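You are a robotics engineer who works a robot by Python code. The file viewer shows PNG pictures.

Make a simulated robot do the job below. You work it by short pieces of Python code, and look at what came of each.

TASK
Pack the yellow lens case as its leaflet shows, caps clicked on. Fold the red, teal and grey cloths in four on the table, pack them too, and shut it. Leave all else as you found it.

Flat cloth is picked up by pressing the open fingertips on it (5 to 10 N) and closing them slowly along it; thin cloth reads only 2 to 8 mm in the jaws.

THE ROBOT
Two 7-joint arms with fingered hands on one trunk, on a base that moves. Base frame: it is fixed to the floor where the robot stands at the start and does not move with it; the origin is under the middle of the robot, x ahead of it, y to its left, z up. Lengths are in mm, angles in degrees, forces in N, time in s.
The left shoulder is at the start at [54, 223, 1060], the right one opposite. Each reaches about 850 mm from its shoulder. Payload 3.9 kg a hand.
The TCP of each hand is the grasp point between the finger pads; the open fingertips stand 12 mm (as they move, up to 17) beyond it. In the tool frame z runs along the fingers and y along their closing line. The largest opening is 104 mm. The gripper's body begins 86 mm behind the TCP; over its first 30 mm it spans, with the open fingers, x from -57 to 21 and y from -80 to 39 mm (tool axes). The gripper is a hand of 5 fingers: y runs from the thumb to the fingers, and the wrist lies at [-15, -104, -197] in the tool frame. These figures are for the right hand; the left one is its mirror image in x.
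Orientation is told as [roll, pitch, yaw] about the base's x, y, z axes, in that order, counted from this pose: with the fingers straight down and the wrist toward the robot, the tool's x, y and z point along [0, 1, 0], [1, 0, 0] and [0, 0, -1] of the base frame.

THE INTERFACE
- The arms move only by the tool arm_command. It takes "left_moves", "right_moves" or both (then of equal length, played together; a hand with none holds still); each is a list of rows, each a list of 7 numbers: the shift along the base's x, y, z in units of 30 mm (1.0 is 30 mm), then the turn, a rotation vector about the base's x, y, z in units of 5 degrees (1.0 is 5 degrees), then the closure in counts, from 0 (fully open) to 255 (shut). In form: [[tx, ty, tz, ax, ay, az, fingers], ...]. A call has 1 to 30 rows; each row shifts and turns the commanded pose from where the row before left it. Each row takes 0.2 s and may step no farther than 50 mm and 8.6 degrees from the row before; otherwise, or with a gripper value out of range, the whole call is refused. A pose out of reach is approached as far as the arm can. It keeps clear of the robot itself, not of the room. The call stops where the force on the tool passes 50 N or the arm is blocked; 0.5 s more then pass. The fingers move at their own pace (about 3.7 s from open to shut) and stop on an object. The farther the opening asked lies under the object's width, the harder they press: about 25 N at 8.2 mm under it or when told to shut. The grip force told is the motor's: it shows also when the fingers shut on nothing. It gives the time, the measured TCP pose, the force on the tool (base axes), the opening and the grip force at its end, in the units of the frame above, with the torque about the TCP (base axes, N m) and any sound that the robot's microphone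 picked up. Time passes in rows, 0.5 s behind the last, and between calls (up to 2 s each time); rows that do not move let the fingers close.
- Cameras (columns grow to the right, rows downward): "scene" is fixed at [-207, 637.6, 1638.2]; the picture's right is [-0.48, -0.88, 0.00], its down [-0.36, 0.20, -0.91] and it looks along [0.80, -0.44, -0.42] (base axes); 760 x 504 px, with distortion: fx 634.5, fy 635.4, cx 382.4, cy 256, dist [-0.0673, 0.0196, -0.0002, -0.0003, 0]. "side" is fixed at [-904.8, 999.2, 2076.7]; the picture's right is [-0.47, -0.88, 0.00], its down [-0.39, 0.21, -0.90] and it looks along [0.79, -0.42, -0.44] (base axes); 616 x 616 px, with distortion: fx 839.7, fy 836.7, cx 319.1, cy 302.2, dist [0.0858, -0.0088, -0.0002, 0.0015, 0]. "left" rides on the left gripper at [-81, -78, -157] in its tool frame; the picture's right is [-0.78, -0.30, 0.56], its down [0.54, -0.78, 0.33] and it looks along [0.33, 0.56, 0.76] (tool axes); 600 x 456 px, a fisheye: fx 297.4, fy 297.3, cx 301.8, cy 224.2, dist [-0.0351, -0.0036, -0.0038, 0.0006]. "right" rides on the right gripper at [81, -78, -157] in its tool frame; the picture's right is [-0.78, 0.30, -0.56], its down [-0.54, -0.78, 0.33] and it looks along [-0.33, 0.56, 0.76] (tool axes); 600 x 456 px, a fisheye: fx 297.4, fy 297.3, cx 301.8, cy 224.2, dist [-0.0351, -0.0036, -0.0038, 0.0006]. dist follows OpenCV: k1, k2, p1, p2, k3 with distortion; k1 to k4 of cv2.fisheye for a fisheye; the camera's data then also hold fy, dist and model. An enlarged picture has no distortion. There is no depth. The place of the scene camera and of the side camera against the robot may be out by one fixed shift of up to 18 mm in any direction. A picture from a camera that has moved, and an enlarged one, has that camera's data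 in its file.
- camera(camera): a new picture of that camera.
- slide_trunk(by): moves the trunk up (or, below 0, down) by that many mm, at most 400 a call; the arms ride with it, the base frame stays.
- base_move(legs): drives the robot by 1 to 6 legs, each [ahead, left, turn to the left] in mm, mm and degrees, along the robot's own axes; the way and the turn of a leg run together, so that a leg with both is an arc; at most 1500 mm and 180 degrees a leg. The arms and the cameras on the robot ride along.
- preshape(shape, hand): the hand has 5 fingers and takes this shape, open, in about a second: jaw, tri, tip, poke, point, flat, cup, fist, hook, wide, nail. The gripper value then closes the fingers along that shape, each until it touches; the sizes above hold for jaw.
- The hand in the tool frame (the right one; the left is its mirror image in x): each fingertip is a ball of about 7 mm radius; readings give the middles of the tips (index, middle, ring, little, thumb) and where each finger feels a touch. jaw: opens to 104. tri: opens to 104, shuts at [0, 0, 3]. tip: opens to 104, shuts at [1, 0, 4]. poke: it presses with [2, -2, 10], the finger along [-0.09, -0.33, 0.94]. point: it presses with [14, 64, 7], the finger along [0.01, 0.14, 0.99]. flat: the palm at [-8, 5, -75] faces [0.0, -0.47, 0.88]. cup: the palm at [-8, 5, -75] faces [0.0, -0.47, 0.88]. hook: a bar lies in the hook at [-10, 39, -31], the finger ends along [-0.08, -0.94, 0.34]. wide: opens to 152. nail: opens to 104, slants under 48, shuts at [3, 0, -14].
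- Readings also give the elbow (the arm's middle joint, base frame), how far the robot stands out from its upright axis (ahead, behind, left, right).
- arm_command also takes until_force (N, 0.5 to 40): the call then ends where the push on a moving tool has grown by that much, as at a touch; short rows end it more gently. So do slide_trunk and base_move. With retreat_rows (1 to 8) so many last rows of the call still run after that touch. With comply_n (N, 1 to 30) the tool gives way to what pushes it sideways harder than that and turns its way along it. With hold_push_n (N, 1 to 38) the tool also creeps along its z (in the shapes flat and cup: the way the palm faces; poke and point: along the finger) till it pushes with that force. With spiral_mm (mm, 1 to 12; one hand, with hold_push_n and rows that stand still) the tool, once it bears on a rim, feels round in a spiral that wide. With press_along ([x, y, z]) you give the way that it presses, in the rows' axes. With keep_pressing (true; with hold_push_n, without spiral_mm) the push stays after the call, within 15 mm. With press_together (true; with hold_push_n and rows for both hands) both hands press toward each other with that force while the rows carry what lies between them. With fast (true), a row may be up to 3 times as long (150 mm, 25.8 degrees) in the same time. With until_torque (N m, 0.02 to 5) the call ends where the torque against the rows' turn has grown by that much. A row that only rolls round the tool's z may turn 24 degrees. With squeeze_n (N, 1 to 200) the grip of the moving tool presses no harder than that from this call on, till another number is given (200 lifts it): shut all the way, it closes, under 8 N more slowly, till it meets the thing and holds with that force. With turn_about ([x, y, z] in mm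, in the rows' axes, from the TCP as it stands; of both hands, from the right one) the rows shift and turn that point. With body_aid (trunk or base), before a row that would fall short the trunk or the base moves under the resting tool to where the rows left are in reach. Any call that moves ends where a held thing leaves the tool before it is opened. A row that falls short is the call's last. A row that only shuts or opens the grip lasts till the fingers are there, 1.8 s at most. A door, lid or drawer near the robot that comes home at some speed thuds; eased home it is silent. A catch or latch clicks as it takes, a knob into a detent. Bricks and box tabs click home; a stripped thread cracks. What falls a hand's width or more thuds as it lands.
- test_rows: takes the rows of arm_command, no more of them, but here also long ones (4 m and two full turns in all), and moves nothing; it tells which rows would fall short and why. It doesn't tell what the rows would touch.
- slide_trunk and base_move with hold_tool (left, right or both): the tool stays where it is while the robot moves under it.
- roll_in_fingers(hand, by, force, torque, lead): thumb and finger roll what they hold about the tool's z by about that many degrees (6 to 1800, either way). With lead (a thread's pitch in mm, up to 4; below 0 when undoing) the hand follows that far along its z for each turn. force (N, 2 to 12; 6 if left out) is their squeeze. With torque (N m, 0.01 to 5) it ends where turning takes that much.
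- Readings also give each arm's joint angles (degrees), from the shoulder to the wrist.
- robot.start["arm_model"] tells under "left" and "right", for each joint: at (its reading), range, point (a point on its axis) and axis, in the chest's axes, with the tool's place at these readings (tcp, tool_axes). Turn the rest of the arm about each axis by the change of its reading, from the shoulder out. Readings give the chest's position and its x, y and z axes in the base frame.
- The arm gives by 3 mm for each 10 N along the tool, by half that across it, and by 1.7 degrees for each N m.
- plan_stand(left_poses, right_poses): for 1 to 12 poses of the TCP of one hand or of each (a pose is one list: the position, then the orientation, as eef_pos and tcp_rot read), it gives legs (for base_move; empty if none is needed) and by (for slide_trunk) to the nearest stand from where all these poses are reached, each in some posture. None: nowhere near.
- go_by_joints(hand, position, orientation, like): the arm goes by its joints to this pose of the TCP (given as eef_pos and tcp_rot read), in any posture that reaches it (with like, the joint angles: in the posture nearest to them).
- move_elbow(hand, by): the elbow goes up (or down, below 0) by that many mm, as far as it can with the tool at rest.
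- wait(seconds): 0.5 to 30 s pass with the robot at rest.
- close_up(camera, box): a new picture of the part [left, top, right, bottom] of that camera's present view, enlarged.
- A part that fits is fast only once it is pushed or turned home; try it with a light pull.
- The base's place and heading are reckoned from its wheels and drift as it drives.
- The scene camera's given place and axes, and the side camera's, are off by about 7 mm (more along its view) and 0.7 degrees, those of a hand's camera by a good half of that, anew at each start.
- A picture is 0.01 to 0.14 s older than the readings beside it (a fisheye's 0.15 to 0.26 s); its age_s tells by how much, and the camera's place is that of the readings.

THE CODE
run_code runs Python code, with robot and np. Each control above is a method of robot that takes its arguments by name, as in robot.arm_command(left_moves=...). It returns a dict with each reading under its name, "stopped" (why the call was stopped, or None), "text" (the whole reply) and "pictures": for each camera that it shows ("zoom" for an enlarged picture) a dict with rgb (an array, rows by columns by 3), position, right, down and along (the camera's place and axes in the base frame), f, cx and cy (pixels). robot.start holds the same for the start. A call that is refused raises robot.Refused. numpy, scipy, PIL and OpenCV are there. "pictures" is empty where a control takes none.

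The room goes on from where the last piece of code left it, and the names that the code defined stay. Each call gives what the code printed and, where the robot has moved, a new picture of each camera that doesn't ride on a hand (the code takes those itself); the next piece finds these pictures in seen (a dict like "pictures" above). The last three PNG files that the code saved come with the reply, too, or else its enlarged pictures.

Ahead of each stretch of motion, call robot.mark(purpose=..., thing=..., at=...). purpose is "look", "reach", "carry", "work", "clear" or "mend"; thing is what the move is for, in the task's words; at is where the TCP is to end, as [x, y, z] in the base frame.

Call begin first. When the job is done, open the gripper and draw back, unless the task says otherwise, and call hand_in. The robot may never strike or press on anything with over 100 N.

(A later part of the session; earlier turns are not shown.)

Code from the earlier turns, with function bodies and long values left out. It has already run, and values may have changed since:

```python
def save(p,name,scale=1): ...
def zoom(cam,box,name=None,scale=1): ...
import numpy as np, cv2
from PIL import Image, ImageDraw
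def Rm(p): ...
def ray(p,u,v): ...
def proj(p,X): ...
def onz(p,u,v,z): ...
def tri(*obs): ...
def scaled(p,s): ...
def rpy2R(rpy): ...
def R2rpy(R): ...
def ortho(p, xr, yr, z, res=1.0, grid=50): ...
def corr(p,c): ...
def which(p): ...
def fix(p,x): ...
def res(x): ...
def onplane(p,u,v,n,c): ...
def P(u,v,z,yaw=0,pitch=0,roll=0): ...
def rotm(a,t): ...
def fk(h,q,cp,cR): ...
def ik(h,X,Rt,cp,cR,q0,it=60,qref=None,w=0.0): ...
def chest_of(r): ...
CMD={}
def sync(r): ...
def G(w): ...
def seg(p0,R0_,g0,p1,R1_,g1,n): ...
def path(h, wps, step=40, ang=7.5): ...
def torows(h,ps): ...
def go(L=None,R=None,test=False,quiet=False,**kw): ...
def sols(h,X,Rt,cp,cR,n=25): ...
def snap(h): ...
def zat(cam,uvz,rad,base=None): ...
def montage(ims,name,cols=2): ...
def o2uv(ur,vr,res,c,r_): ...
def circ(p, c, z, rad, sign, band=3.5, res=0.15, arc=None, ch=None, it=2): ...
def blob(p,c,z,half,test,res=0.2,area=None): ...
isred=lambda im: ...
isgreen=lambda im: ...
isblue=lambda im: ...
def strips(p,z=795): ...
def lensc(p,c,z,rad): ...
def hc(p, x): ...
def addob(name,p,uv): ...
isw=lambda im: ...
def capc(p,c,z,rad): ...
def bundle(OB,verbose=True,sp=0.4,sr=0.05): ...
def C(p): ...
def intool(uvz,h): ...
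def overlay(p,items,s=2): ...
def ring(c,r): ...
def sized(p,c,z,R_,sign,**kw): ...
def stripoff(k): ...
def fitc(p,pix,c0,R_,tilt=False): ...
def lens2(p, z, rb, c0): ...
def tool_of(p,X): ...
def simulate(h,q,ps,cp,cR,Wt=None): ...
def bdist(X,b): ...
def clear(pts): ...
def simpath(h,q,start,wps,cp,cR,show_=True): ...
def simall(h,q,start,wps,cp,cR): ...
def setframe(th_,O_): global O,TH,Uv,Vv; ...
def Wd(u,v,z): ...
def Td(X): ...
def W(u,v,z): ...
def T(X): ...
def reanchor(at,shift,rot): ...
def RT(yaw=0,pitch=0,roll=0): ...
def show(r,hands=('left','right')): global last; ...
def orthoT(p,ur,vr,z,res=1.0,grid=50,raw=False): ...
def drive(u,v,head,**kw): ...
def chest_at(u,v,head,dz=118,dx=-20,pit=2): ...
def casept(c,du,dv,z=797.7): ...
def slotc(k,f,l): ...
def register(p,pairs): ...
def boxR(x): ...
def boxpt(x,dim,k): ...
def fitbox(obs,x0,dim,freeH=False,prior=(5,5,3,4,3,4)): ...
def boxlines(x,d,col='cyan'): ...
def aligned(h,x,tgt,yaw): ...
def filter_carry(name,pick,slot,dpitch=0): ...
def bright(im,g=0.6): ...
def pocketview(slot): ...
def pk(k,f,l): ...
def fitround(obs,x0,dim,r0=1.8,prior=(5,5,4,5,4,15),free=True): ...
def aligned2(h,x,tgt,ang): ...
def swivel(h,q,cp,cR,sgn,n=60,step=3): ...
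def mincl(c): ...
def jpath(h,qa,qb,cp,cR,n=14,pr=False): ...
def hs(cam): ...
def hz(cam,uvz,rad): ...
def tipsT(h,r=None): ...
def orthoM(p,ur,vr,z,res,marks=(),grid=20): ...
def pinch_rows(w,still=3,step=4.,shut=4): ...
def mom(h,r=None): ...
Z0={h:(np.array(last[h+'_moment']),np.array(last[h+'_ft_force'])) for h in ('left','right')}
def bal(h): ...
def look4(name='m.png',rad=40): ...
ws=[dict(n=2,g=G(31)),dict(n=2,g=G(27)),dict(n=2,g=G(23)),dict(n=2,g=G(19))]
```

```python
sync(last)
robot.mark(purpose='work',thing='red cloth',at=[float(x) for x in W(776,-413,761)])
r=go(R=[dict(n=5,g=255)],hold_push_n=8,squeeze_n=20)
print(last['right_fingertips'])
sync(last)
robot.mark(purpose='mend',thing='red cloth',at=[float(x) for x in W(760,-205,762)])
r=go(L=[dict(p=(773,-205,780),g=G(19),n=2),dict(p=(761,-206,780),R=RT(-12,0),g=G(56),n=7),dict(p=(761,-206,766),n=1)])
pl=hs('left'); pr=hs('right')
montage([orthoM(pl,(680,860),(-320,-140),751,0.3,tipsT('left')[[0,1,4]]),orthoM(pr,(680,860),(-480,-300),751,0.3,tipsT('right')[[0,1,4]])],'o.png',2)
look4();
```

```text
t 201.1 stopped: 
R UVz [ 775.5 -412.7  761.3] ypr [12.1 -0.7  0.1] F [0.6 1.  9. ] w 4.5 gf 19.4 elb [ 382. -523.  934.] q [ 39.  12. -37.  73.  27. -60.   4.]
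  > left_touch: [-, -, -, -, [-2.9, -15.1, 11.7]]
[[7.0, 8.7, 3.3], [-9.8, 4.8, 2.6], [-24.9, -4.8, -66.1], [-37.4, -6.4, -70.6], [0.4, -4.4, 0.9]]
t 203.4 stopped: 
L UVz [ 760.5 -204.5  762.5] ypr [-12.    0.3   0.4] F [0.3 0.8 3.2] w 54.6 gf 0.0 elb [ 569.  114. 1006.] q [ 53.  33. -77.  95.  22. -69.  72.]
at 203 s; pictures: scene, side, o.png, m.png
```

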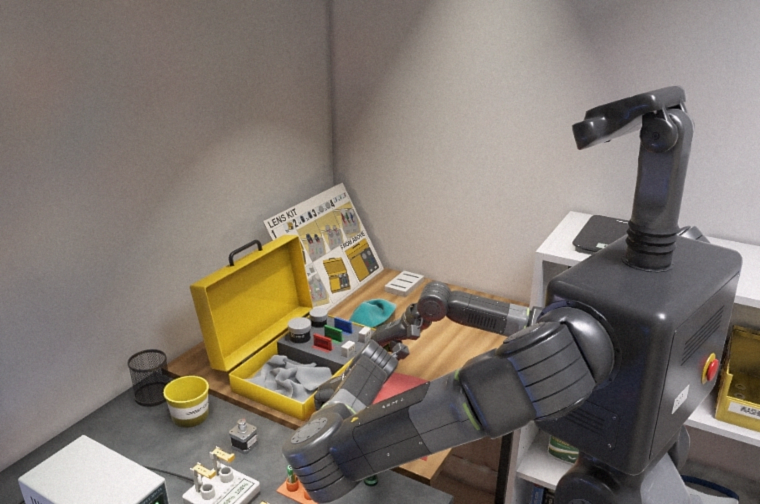

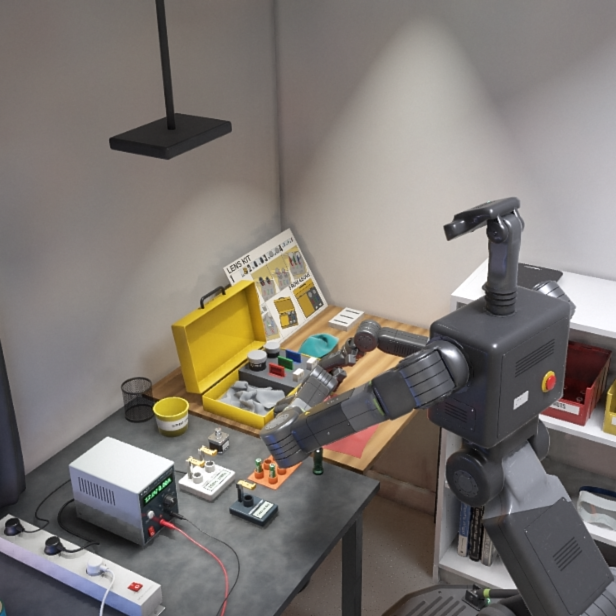

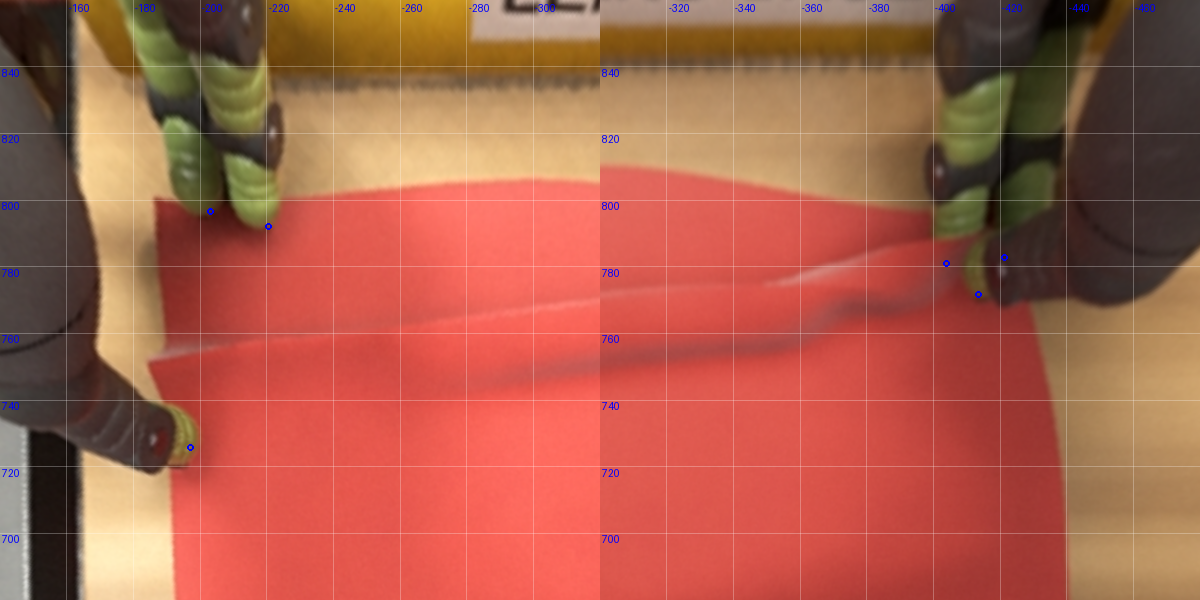

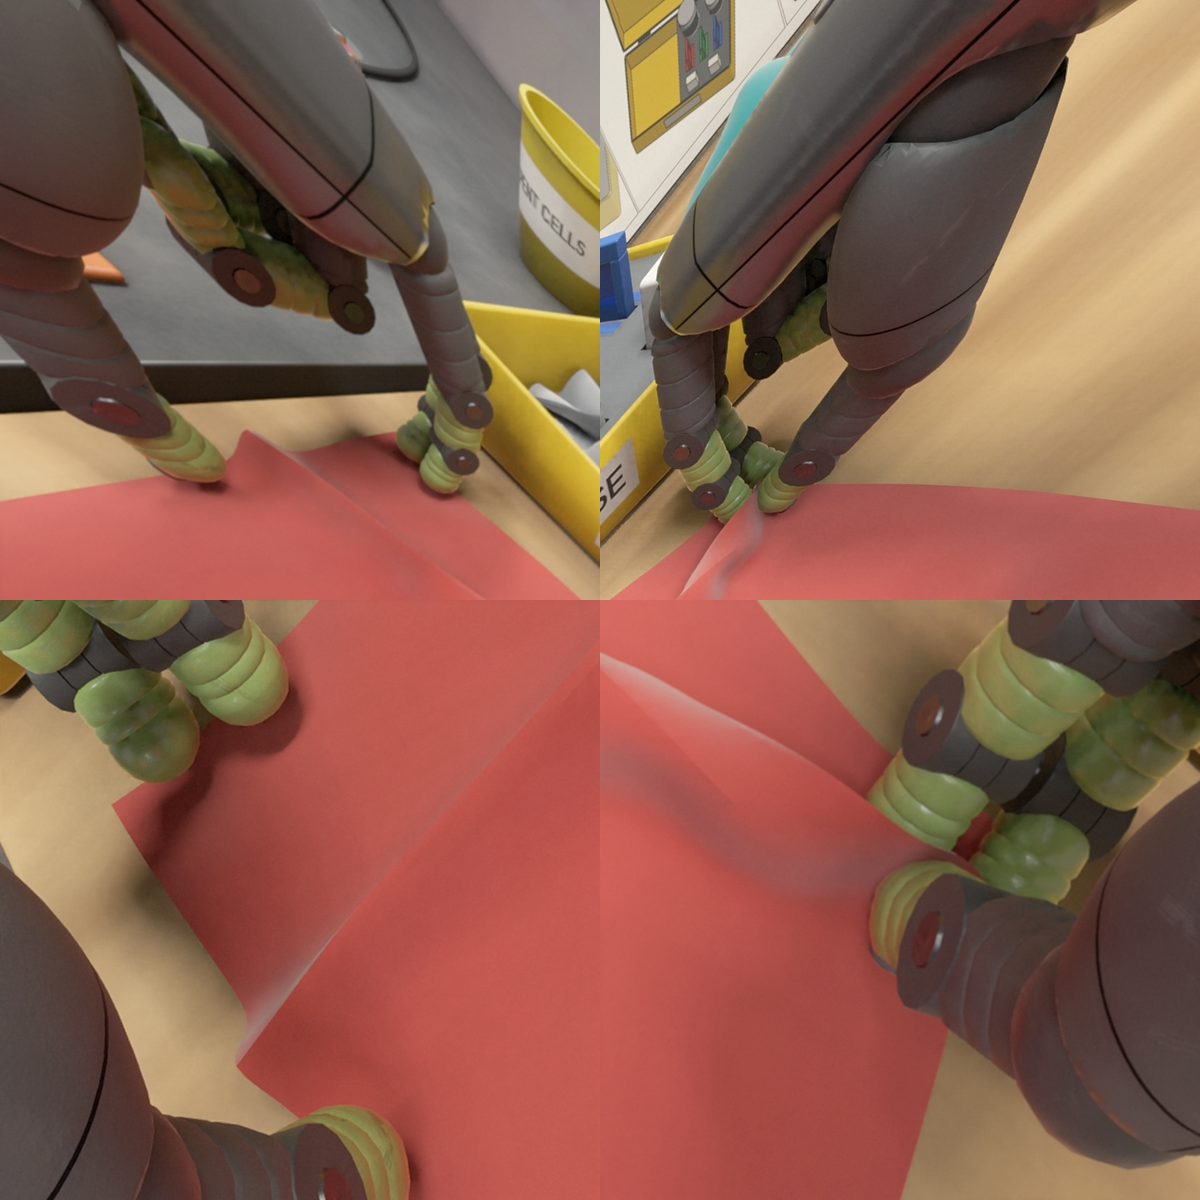

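```python
sync(last)
robot.mark(purpose='work',thing='red cloth',at=[float(x) for x in W(774,-207,761)])
def pinch2(w,shift,still=3,step=4.,shut=4):
    ws=[dict(n=still,g=G(w))] if still else []
    xs=list(np.arange(w-step,12,-step))
    for x in xs: ws.append(dict(d=tuple(np.array(shift,float)/len(xs)),n=1,g=G(x)))
    ws.append(dict(n=shut,g=255)); return ws
r=go(L=pinch2(56,(13,-2,0)),hold_push_n=9,squeeze_n=20)
print(last['left_fingertips']); look4();
```

```text
t 207.3 stopped: 
L UVz [ 774.2 -207.1  761.3] ypr [-12.   -0.1   0.1] F [-0.1  1.  11.1] w 9.8 gf 19.8 elb [ 571.  109. 1006.] q [ 53.  32. -76.  92.  22. -67.  70.]
[[-8.5, 10.7, 3.5], [9.2, 8.1, 0.5], [24.9, -5.0, -64.8], [36.7, -5.0, -70.6], [-1.1, -2.1, -0.4]]
at 207 s; pictures: scene, side, m.png
```

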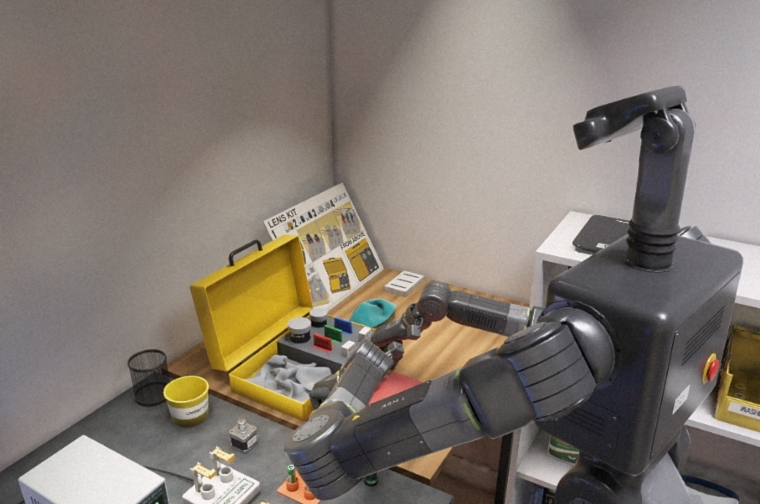

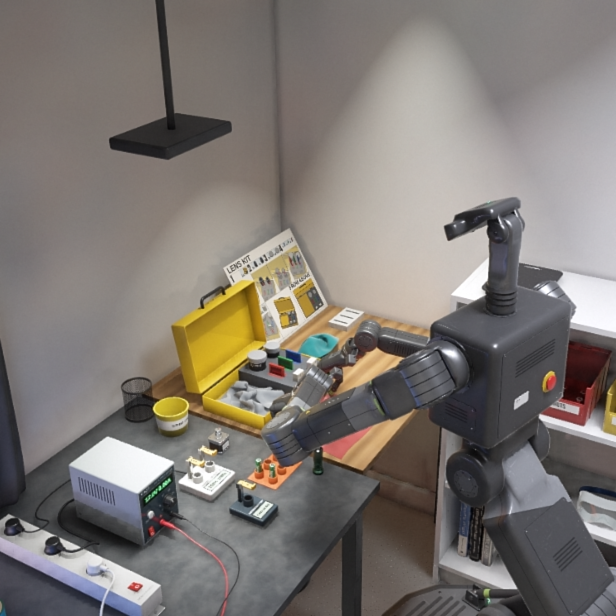

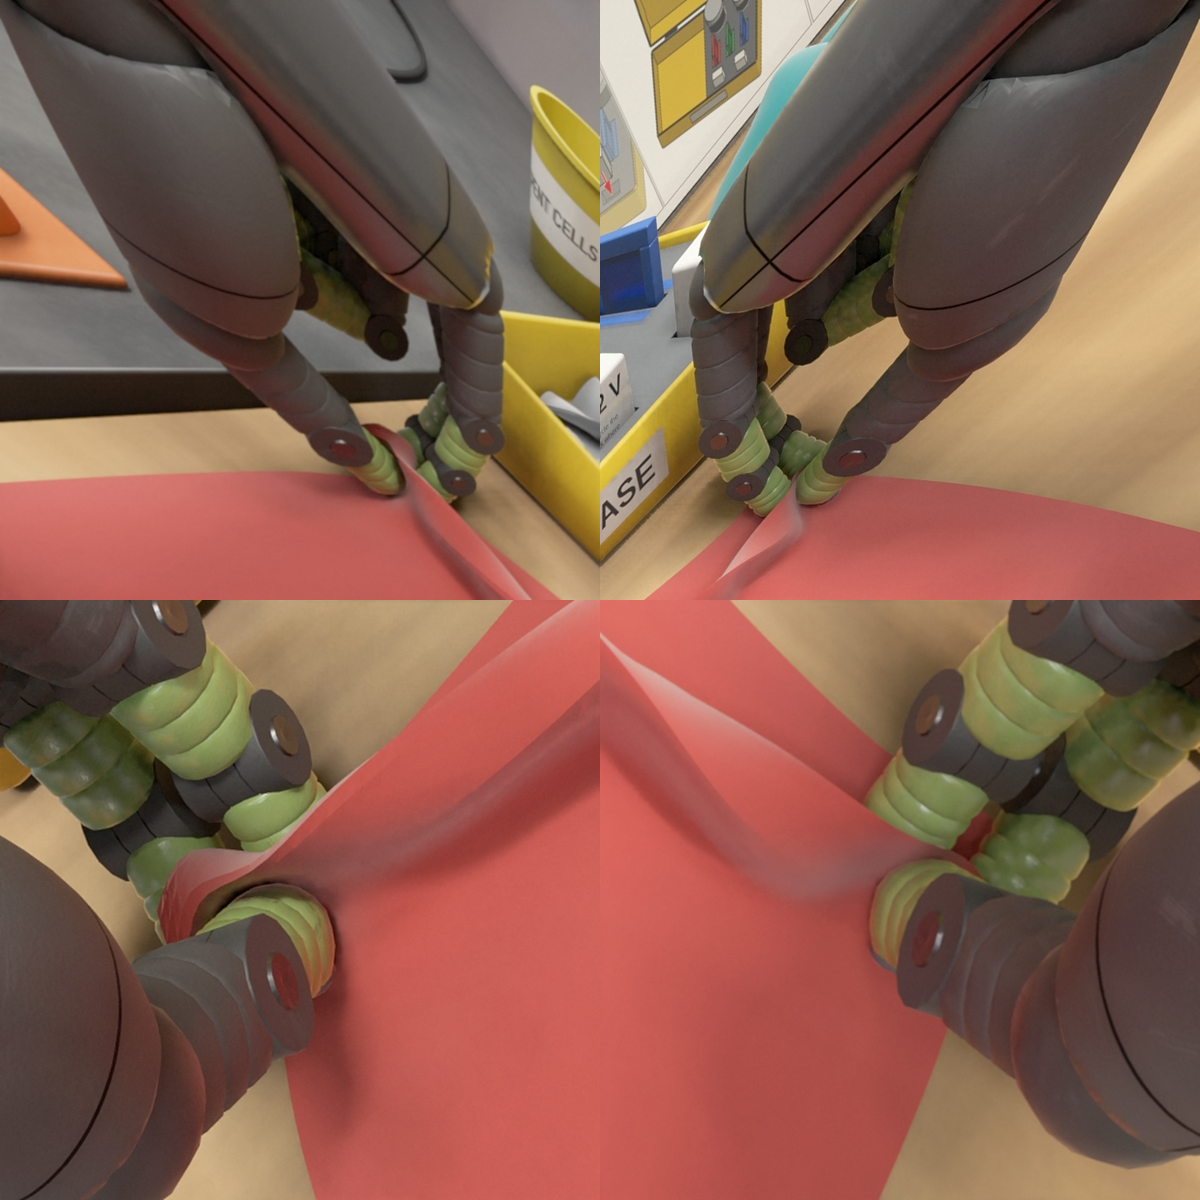

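```python
sync(last)
robot.mark(purpose='work',thing='red cloth',at=[float(x) for x in W(605,-206,772)])
r=go(L=[dict(p=(768,-207,775),g=255,n=2),dict(p=(735,-206,812),n=3),dict(p=(685,-204,838),R=RT(-12,-10),n=3)],
     R=[dict(p=(769,-413,775),g=255,n=2),dict(p=(735,-413,812),n=3),dict(p=(685,-413,838),R=RT(12,-10),n=3)])
pl=hs('left'); pr=hs('right')
montage([orthoM(pl,(520,860),(-480,-140),751,0.5,grid=50),orthoM(pr,(520,860),(-480,-140),751,0.5,grid=50)],'o.png',2)
montage([Image.fromarray(scaled(pl,1.6)['rgb']),Image.fromarray(scaled(pr,1.6)['rgb'])],'h.png',2)
look4(rad=55);
```

```text
t 210.2 stopped: 
L UVz [ 684.9 -202.9  831.2] ypr [-11.9  -9.6   0.3] F [ 0.4 -0.3 -0.1] w 3.1 gf 19.4 elb [ 556.  142. 1006.] q [ 50.  38. -79. 121.   8. -86.  82.]
R UVz [ 683.2 -414.8  831.9] ypr [12.  -9.  -0.2] F [0.1 0.3 0. ] w 3.8 gf 20.3 elb [ 292. -569.  908.] q [ 24.  24. -32. 109.  24. -68.  13.]
at 210 s; pictures: scene, side, o.png, h.png, m.png
```

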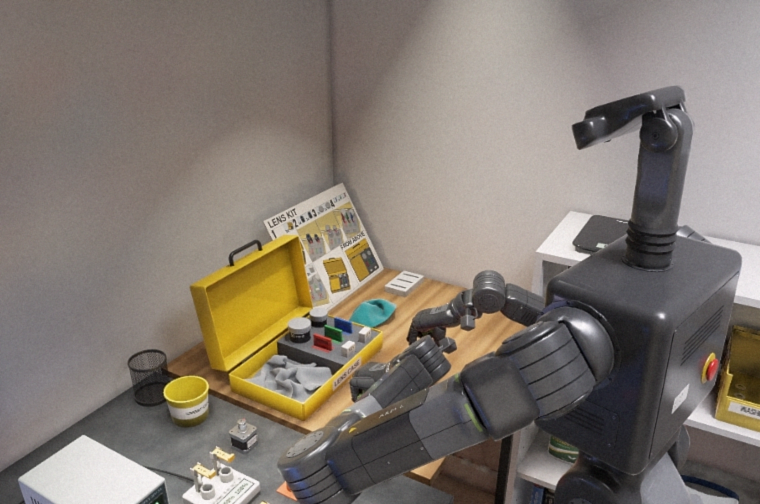

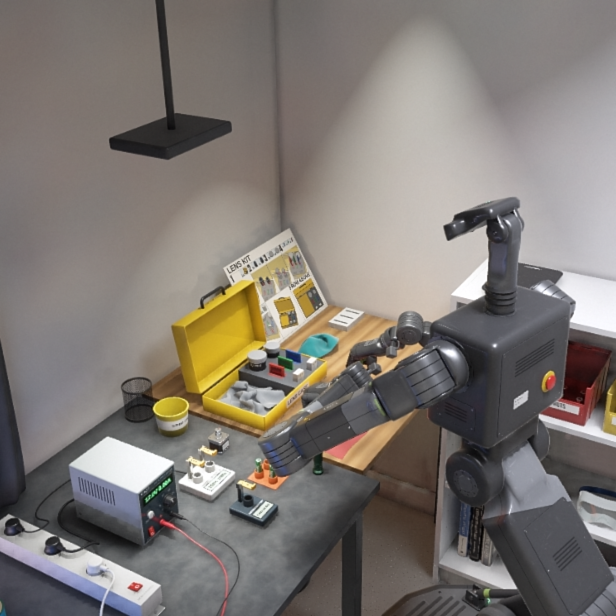

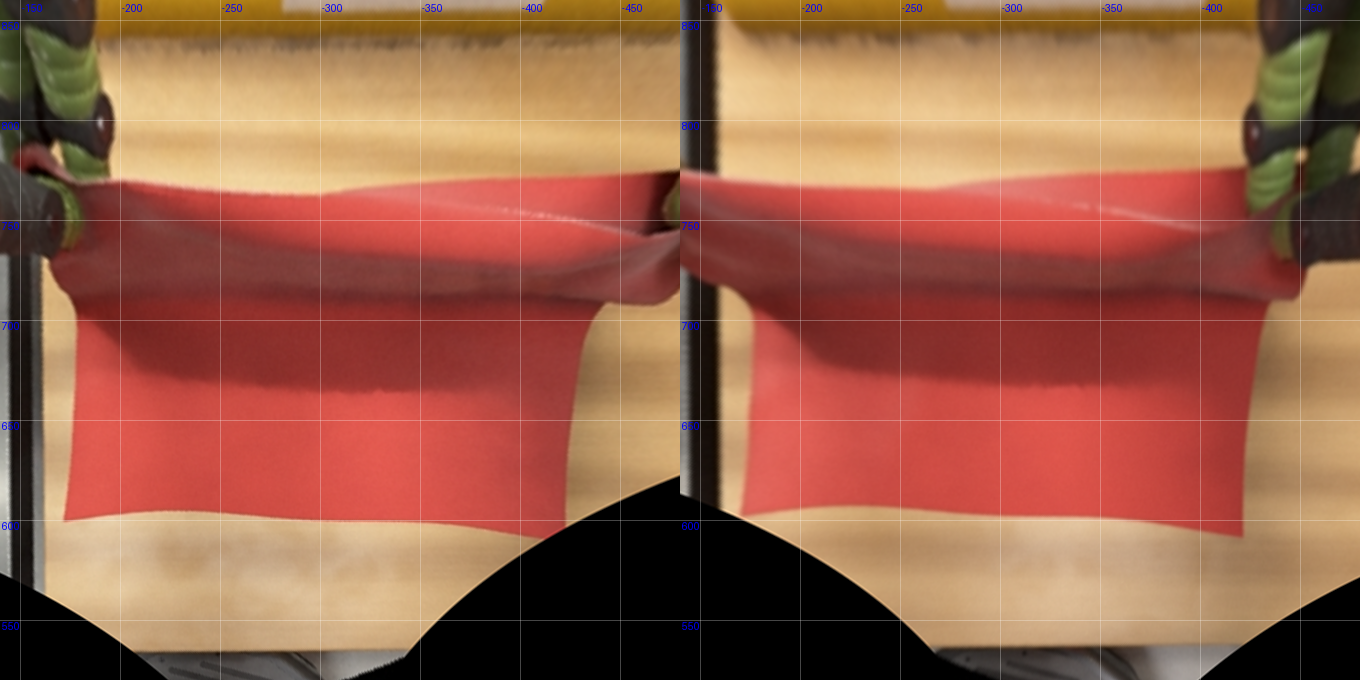

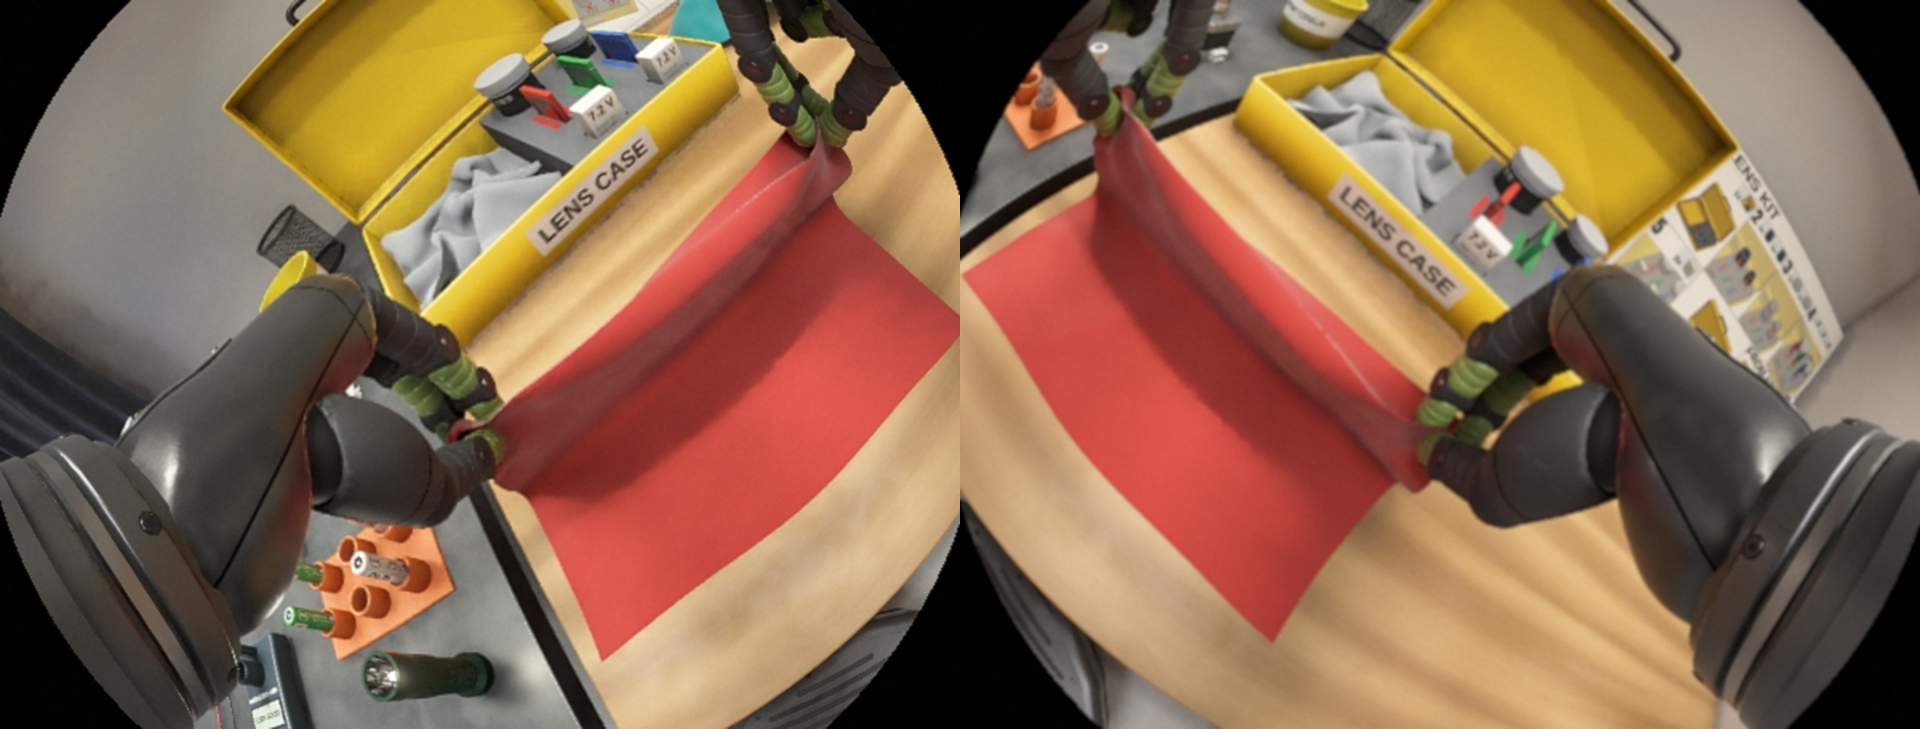

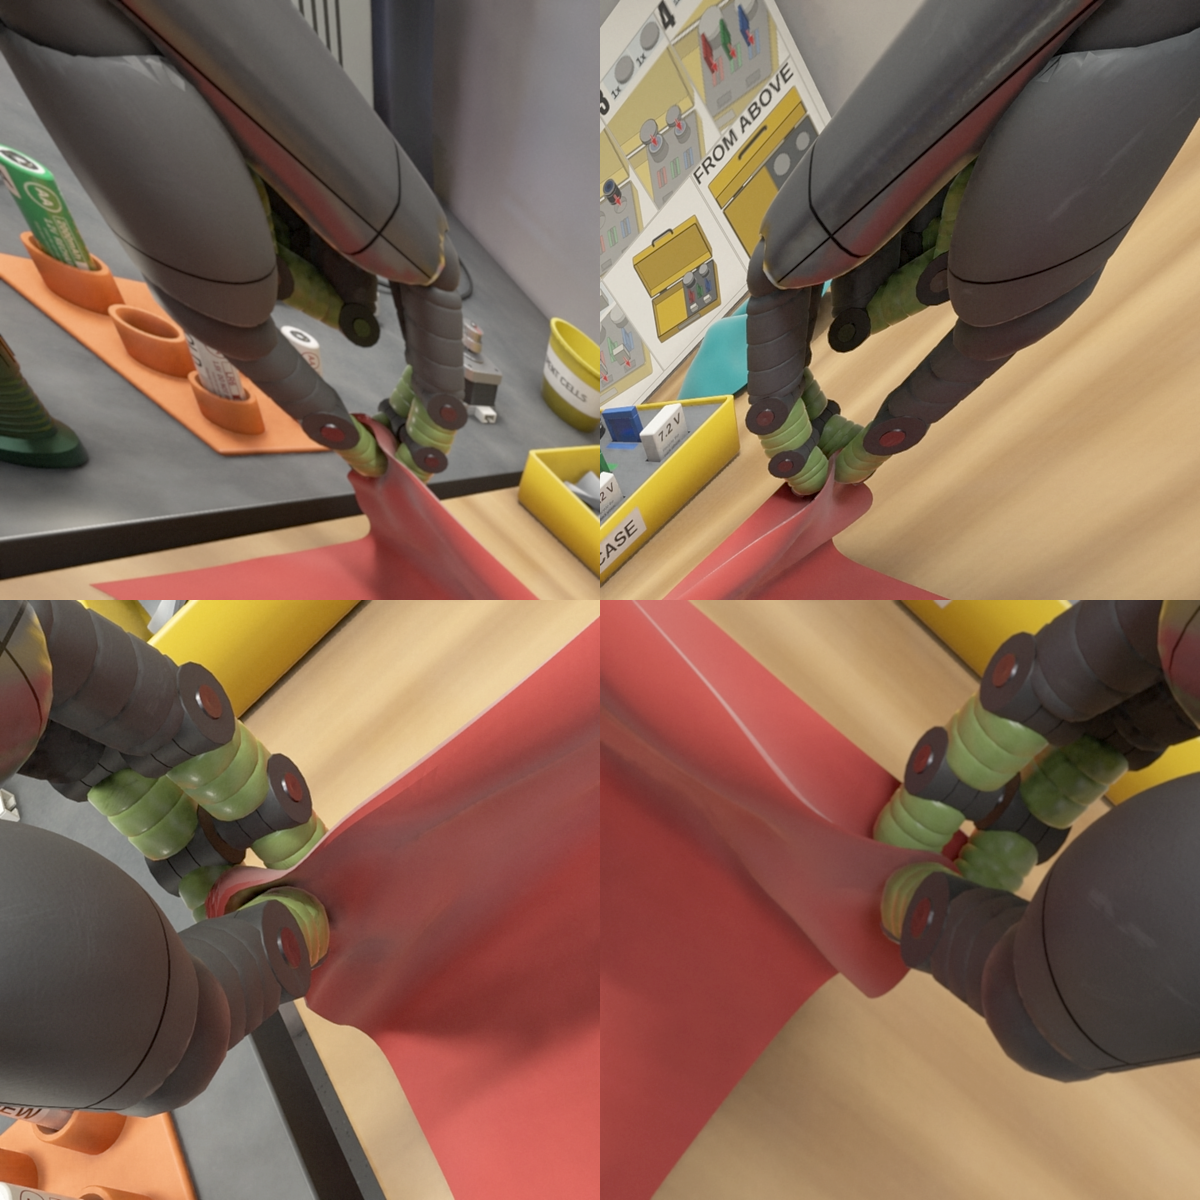

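```python
cp,cR=chest_of(last); qR=np.array(last['right_joint angles'])
for q,p in swivel('right',qR,cp,cR,-1,30)[::2]: print(q.round(),T(p[3]).round(),mincl(clear(p)))
a=hz('right',(300,-645,900),200) if False else None
ps=snap('side'); z=zoom('side',[400,250,616,500]); save(z,'z.png',1.5)
```

```text
[ 23.  22. -31. 109.  23. -69.  11.] [ 290. -561.  903.] 18
[ 22.  19. -28. 109.  22. -70.   8.] [ 287. -546.  895.] 33
[ 20.  16. -25. 109.  21. -72.   5.] [ 286. -529.  887.] 50
[ 19.  13. -22. 109.  20. -73.   1.] [ 285. -512.  881.] 67
[ 18.  10. -19. 109.  19. -74.  -3.] [ 284. -495.  876.] 84
[ 17.   7. -16. 109.  17. -75.  -6.] [ 284. -477.  872.] 102
[ 16.   4. -13. 109.  16. -76. -10.] [ 285. -458.  869.] 121
[ 15.   0. -10. 109.  14. -77. -13.] [ 286. -440.  868.] 136
[ 15.  -3.  -8. 109.  13. -78. -17.] [ 288. -421.  868.] 136
[ 14.  -7.  -5. 109.  11. -79. -21.] [ 291. -403.  869.] 137
[ 14. -10.  -2. 109.   9. -79. -25.] [ 294. -384.  871.] 137
[ 14. -13.   1. 109.   8. -80. -28.] [ 298. -366.  875.] 137
[ 14. -17.   3. 109.   6. -80. -32.] [ 302. -349.  880.] 137
[ 14. -20.   6. 109.   4. -81. -36.] [ 307. -332.  886.] 137
at 210 s; pictures: z.png
```

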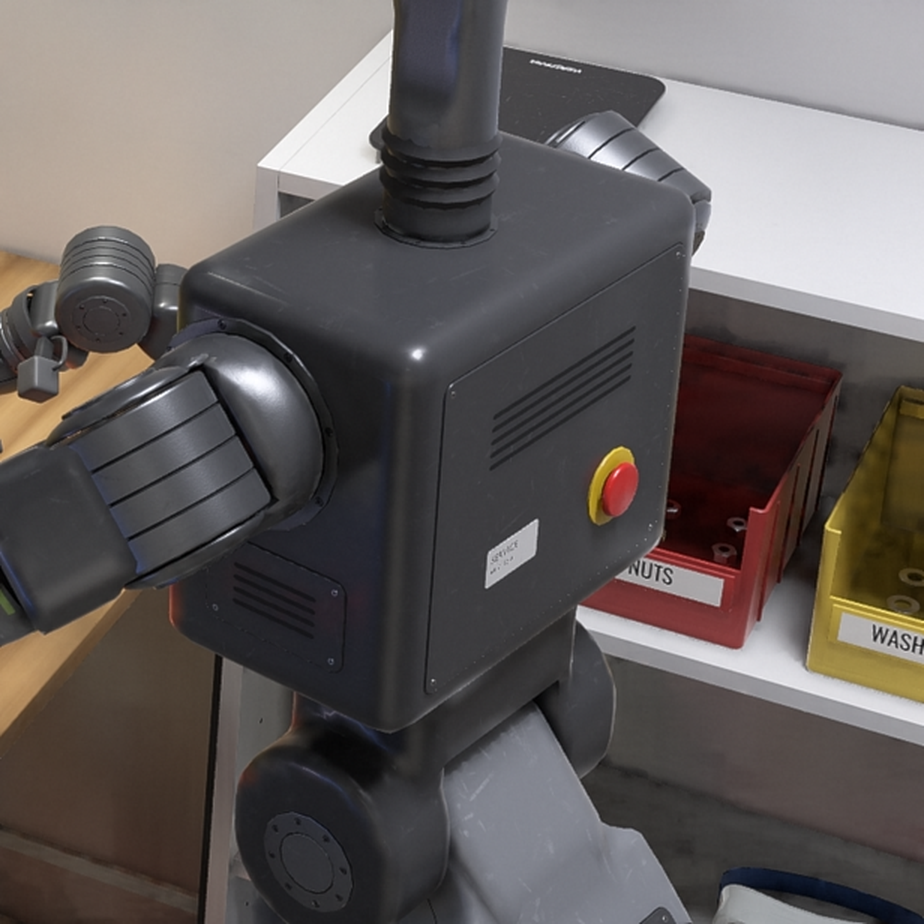

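```python
q=np.array([39,12,-37,73,27,-60,4.]); X,Rt,pts,_=fk('right',q,cp,cR)
simpath('right',q,(X,Rt),[('a',(683,-415,832),RT(12,-9))],cp,cR)
r=robot.move_elbow(hand='right',by=-36); show(r,('right',)); sync(r)
q=np.array(last['right_joint angles']); X,Rt,pts,_=fk('right',q,cp,cR)
simpath('right',q,(X,Rt),[('land',(657,-407,772),RT(12,0)),('stroke',(560,-404,771),RT(12,4)),('up',(545,-410,830),RT(12,-10))],cp,cR)
CMD['left']['g']=CMD['right']['g']=255
r=go(L=[dict(p=(674,-199,812),R=RT(-12,-5),n=2),dict(p=(682,-198,773),R=RT(-12,0),n=4)],
     R=[dict(p=(662,-408,812),R=RT(12,-5),n=2),dict(p=(656,-407,773),R=RT(12,0),n=4)])
pl=hs('left'); pr=hs('right')
montage([orthoM(pl,(520,860),(-480,-140),751,0.5,grid=50),orthoM(pr,(520,860),(-480,-140),751,0.5,grid=50)],'o.png',2)
montage([Image.fromarray(scaled(pl,1.6)['rgb']),Image.fromarray(scaled(pr,1.6)['rgb'])],'h.png',2)
look4(rad=65);
```

```text
a err 0.1 q [ 25.  24. -33. 108.  24. -68.  13.] elb [ 292. -569.  908.] {'shelf': 10, 'scale': 85, 'wall': 280, 'lid': 351}
t 211.3 stopped: 
R UVz [ 683.3 -414.8  831.8] ypr [12.  -9.  -0.1] F [0.2 0.3 0.2] w 3.8 gf 19.9 elb [ 285. -485.  875.] q [ 17.   8. -17. 109.  18. -74.  -5.]
land err 0.0 q [ 15.   8. -20. 103.  15. -76.  -4.] elb [ 274. -478.  870.] {'shelf': 97, 'scale': 151, 'wall': 367, 'lid': 429}
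stroke err 0.3 q [  2.  12. -19. 120.  14. -83.  -1.] elb [ 198. -484.  861.] {'shelf': 95, 'scale': 156, 'wall': 365, 'lid': 459}
up err 0.1 q [ -6.  16. -14. 134.  17. -74.  -2.] elb [ 148. -494.  866.] {'shelf': 85, 'scale': 151, 'wall': 355, 'lid': 542}
t 213.1 stopped: 
L UVz [ 681.4 -198.1  772.1] ypr [-11.8   0.1   0. ] F [0.6 0.1 0. ] w 3.1 gf 20.1 elb [549. 138. 995.] q [ 48.  37. -78. 112.  16. -79.  79.]
R UVz [ 656.8 -407.1  772.7] ypr [11.9 -0.1 -0.1] F [0.  0.2 0.1] w 3.8 gf 20.3 elb [ 276. -509.  878.] q [ 17.  14. -25. 104.  18. -74.   2.]
at 213 s; pictures: scene, side, o.png, h.png, m.png
```

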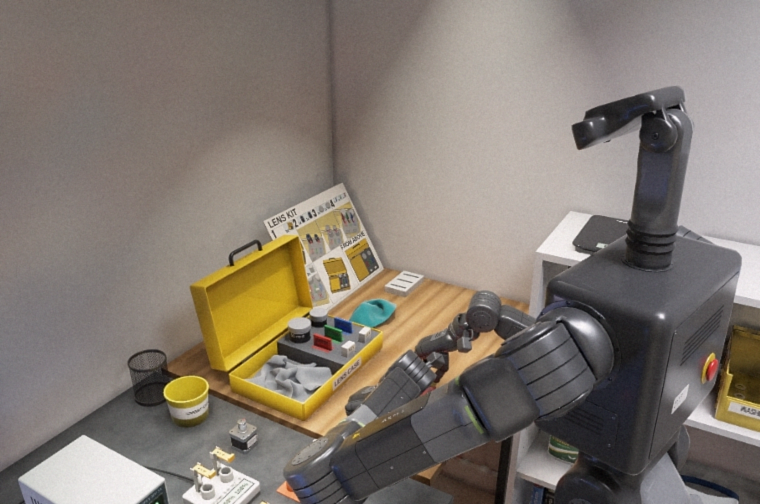

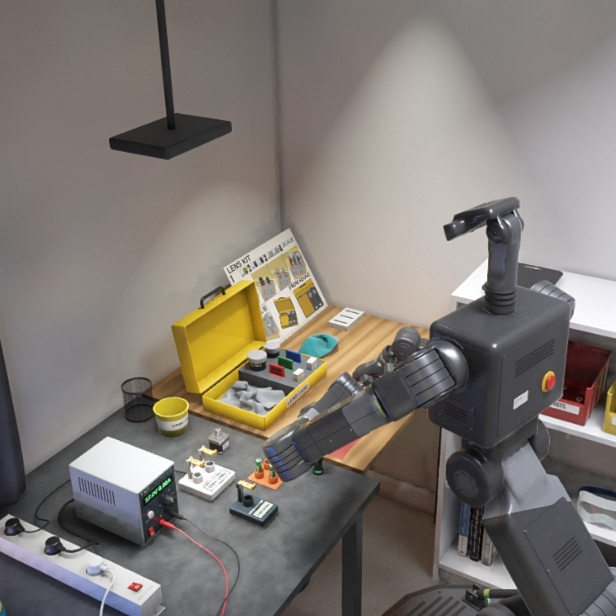

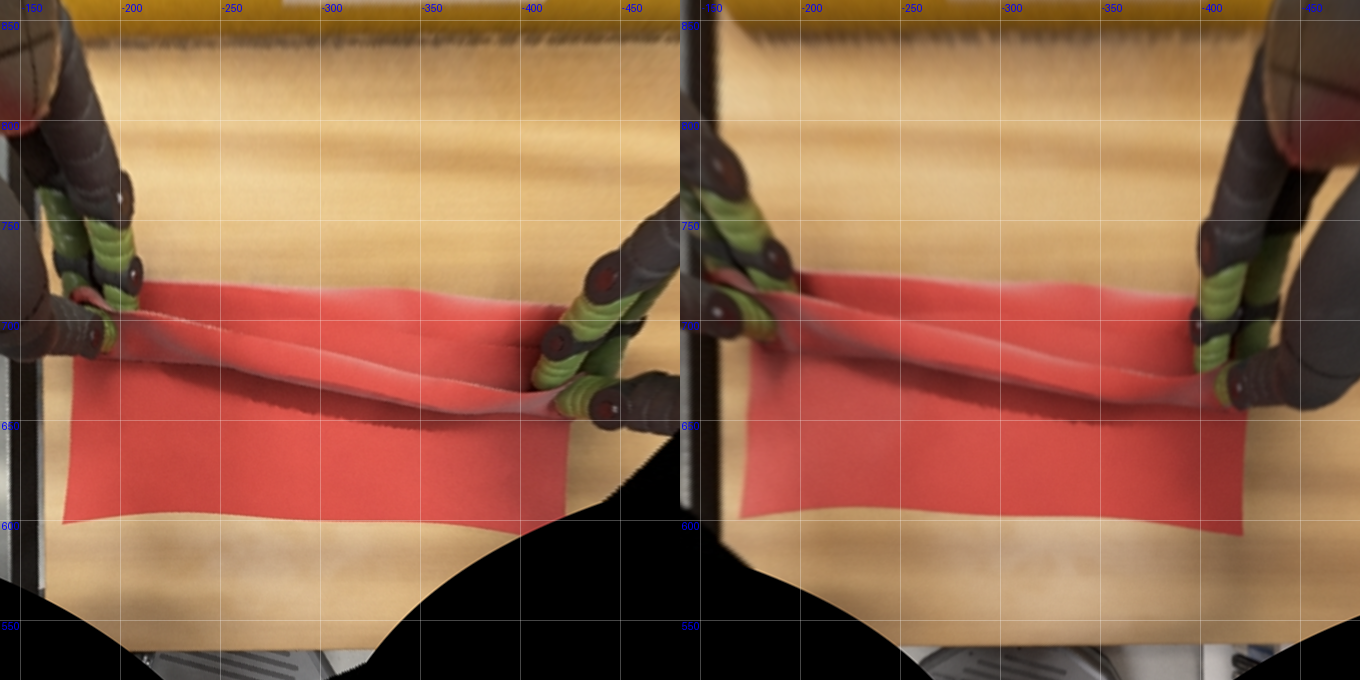

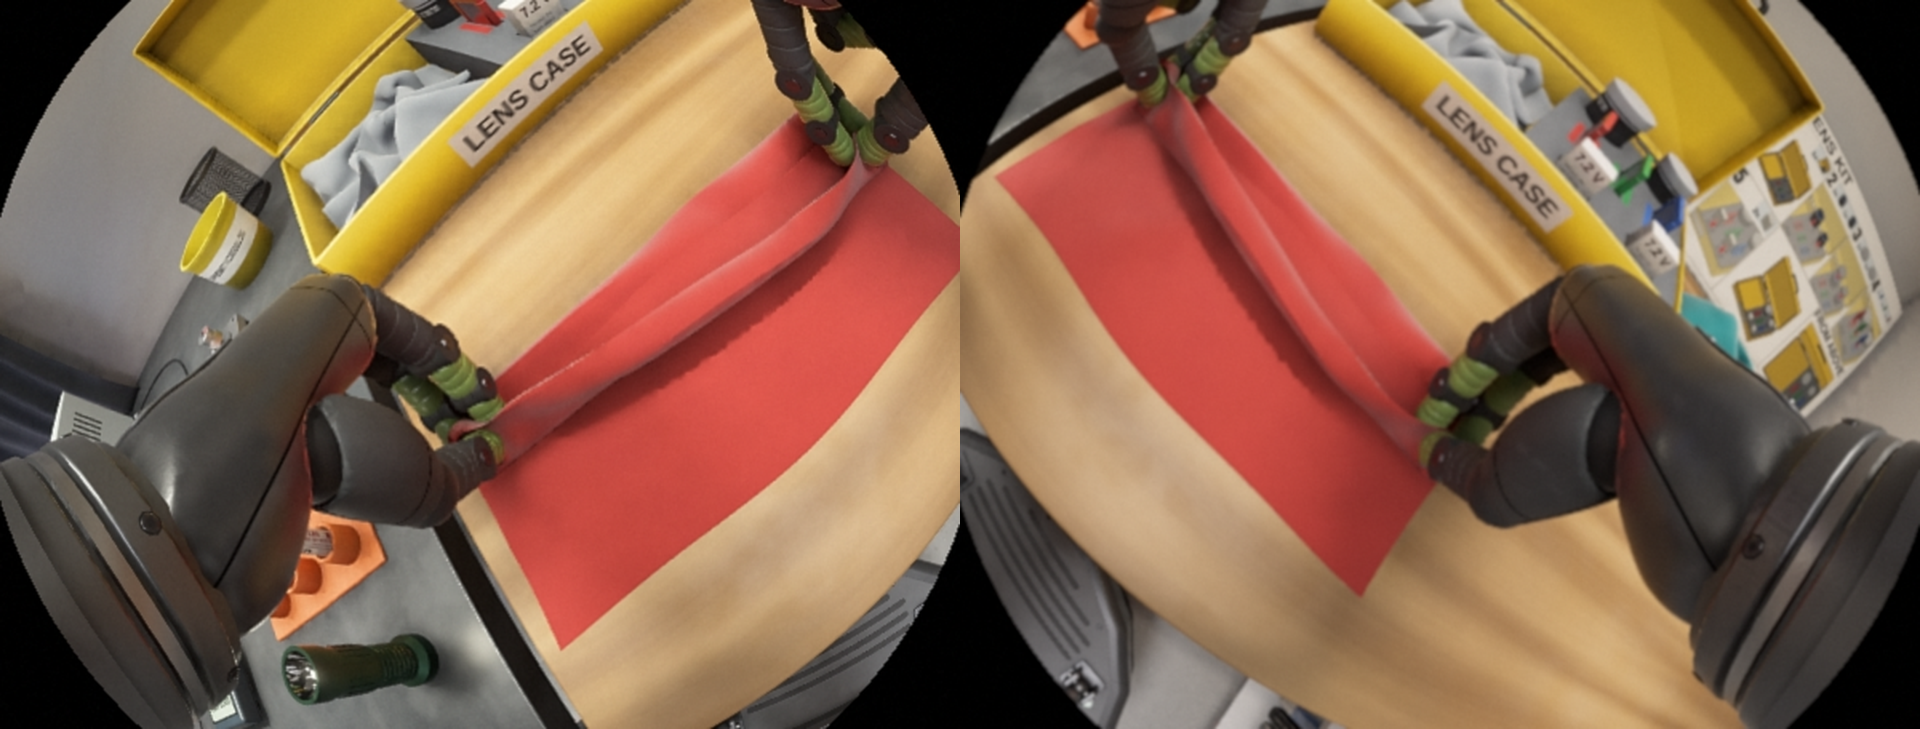

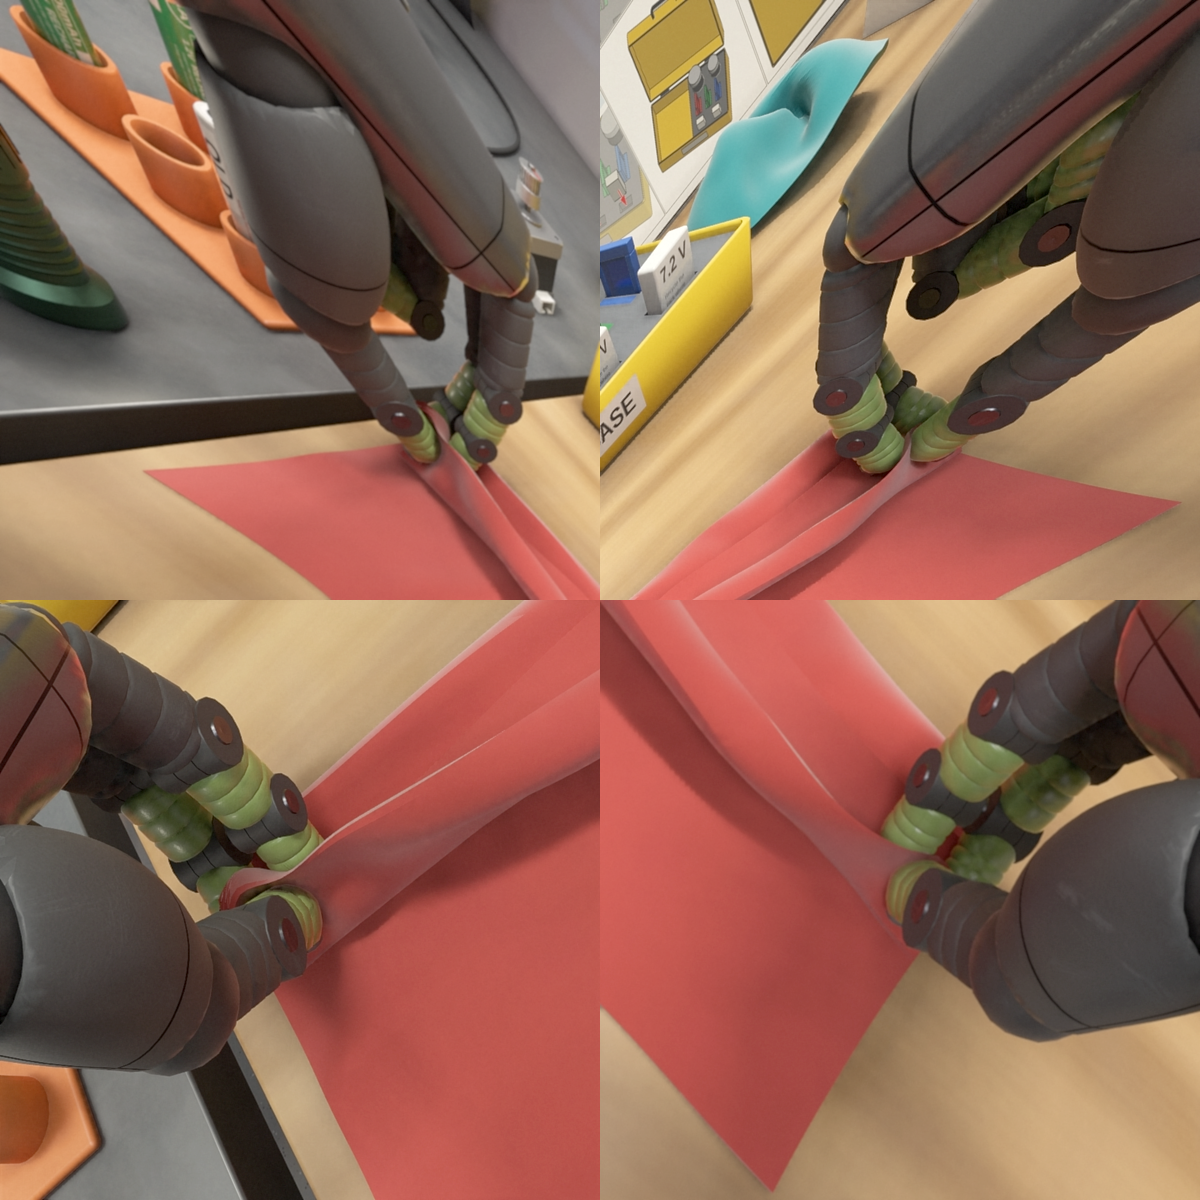

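```python
robot.mark(purpose='work',thing='red cloth',at=[float(x) for x in W(640,-197,770)])
r=go(L=[dict(p=(695,-199,772),g=255,n=2),dict(p=(691,-199,771),g=G(16),n=2),dict(p=(645,-197,770),R=RT(-12,4),g=G(46),n=6)],
     R=[dict(p=(671,-408,772),g=255,n=2),dict(p=(667,-408,771),g=G(16),n=2),dict(p=(622,-406,770),R=RT(12,4),g=G(46),n=6)])
def views(rad=None,ur=(520,860),vr=(-480,-140),z=751):
    global pl,pr
    pl=hs('left'); pr=hs('right')
    montage([orthoM(pl,ur,vr,z,(ur[1]-ur[0])/680,grid=50),orthoM(pr,ur,vr,z,(ur[1]-ur[0])/680,grid=50)],'o.png',2)
    montage([Image.fromarray(scaled(pl,1.6)['rgb']),Image.fromarray(scaled(pr,1.6)['rgb'])],'h.png',2)
    if rad: look4(rad=rad)
views(65)
```

```text
t 216.2 stopped: 
L UVz [ 644.  -197.5  769.7] ypr [-11.8   3.9  -0.1] F [0.2 0.2 0. ] w 45.1 gf 0.1 elb [546. 138. 990.] q [ 46.  37. -79. 116.  18. -83.  81.]
R UVz [ 622.8 -406.7  769.4] ypr [11.9  3.9 -0.3] F [0.4 0.  0.2] w 45.1 gf 0.1 elb [ 259. -513.  876.] q [ 14.  15. -26. 109.  18. -80.   4.]
at 216 s; pictures: scene, side, o.png, h.png, m.png
```

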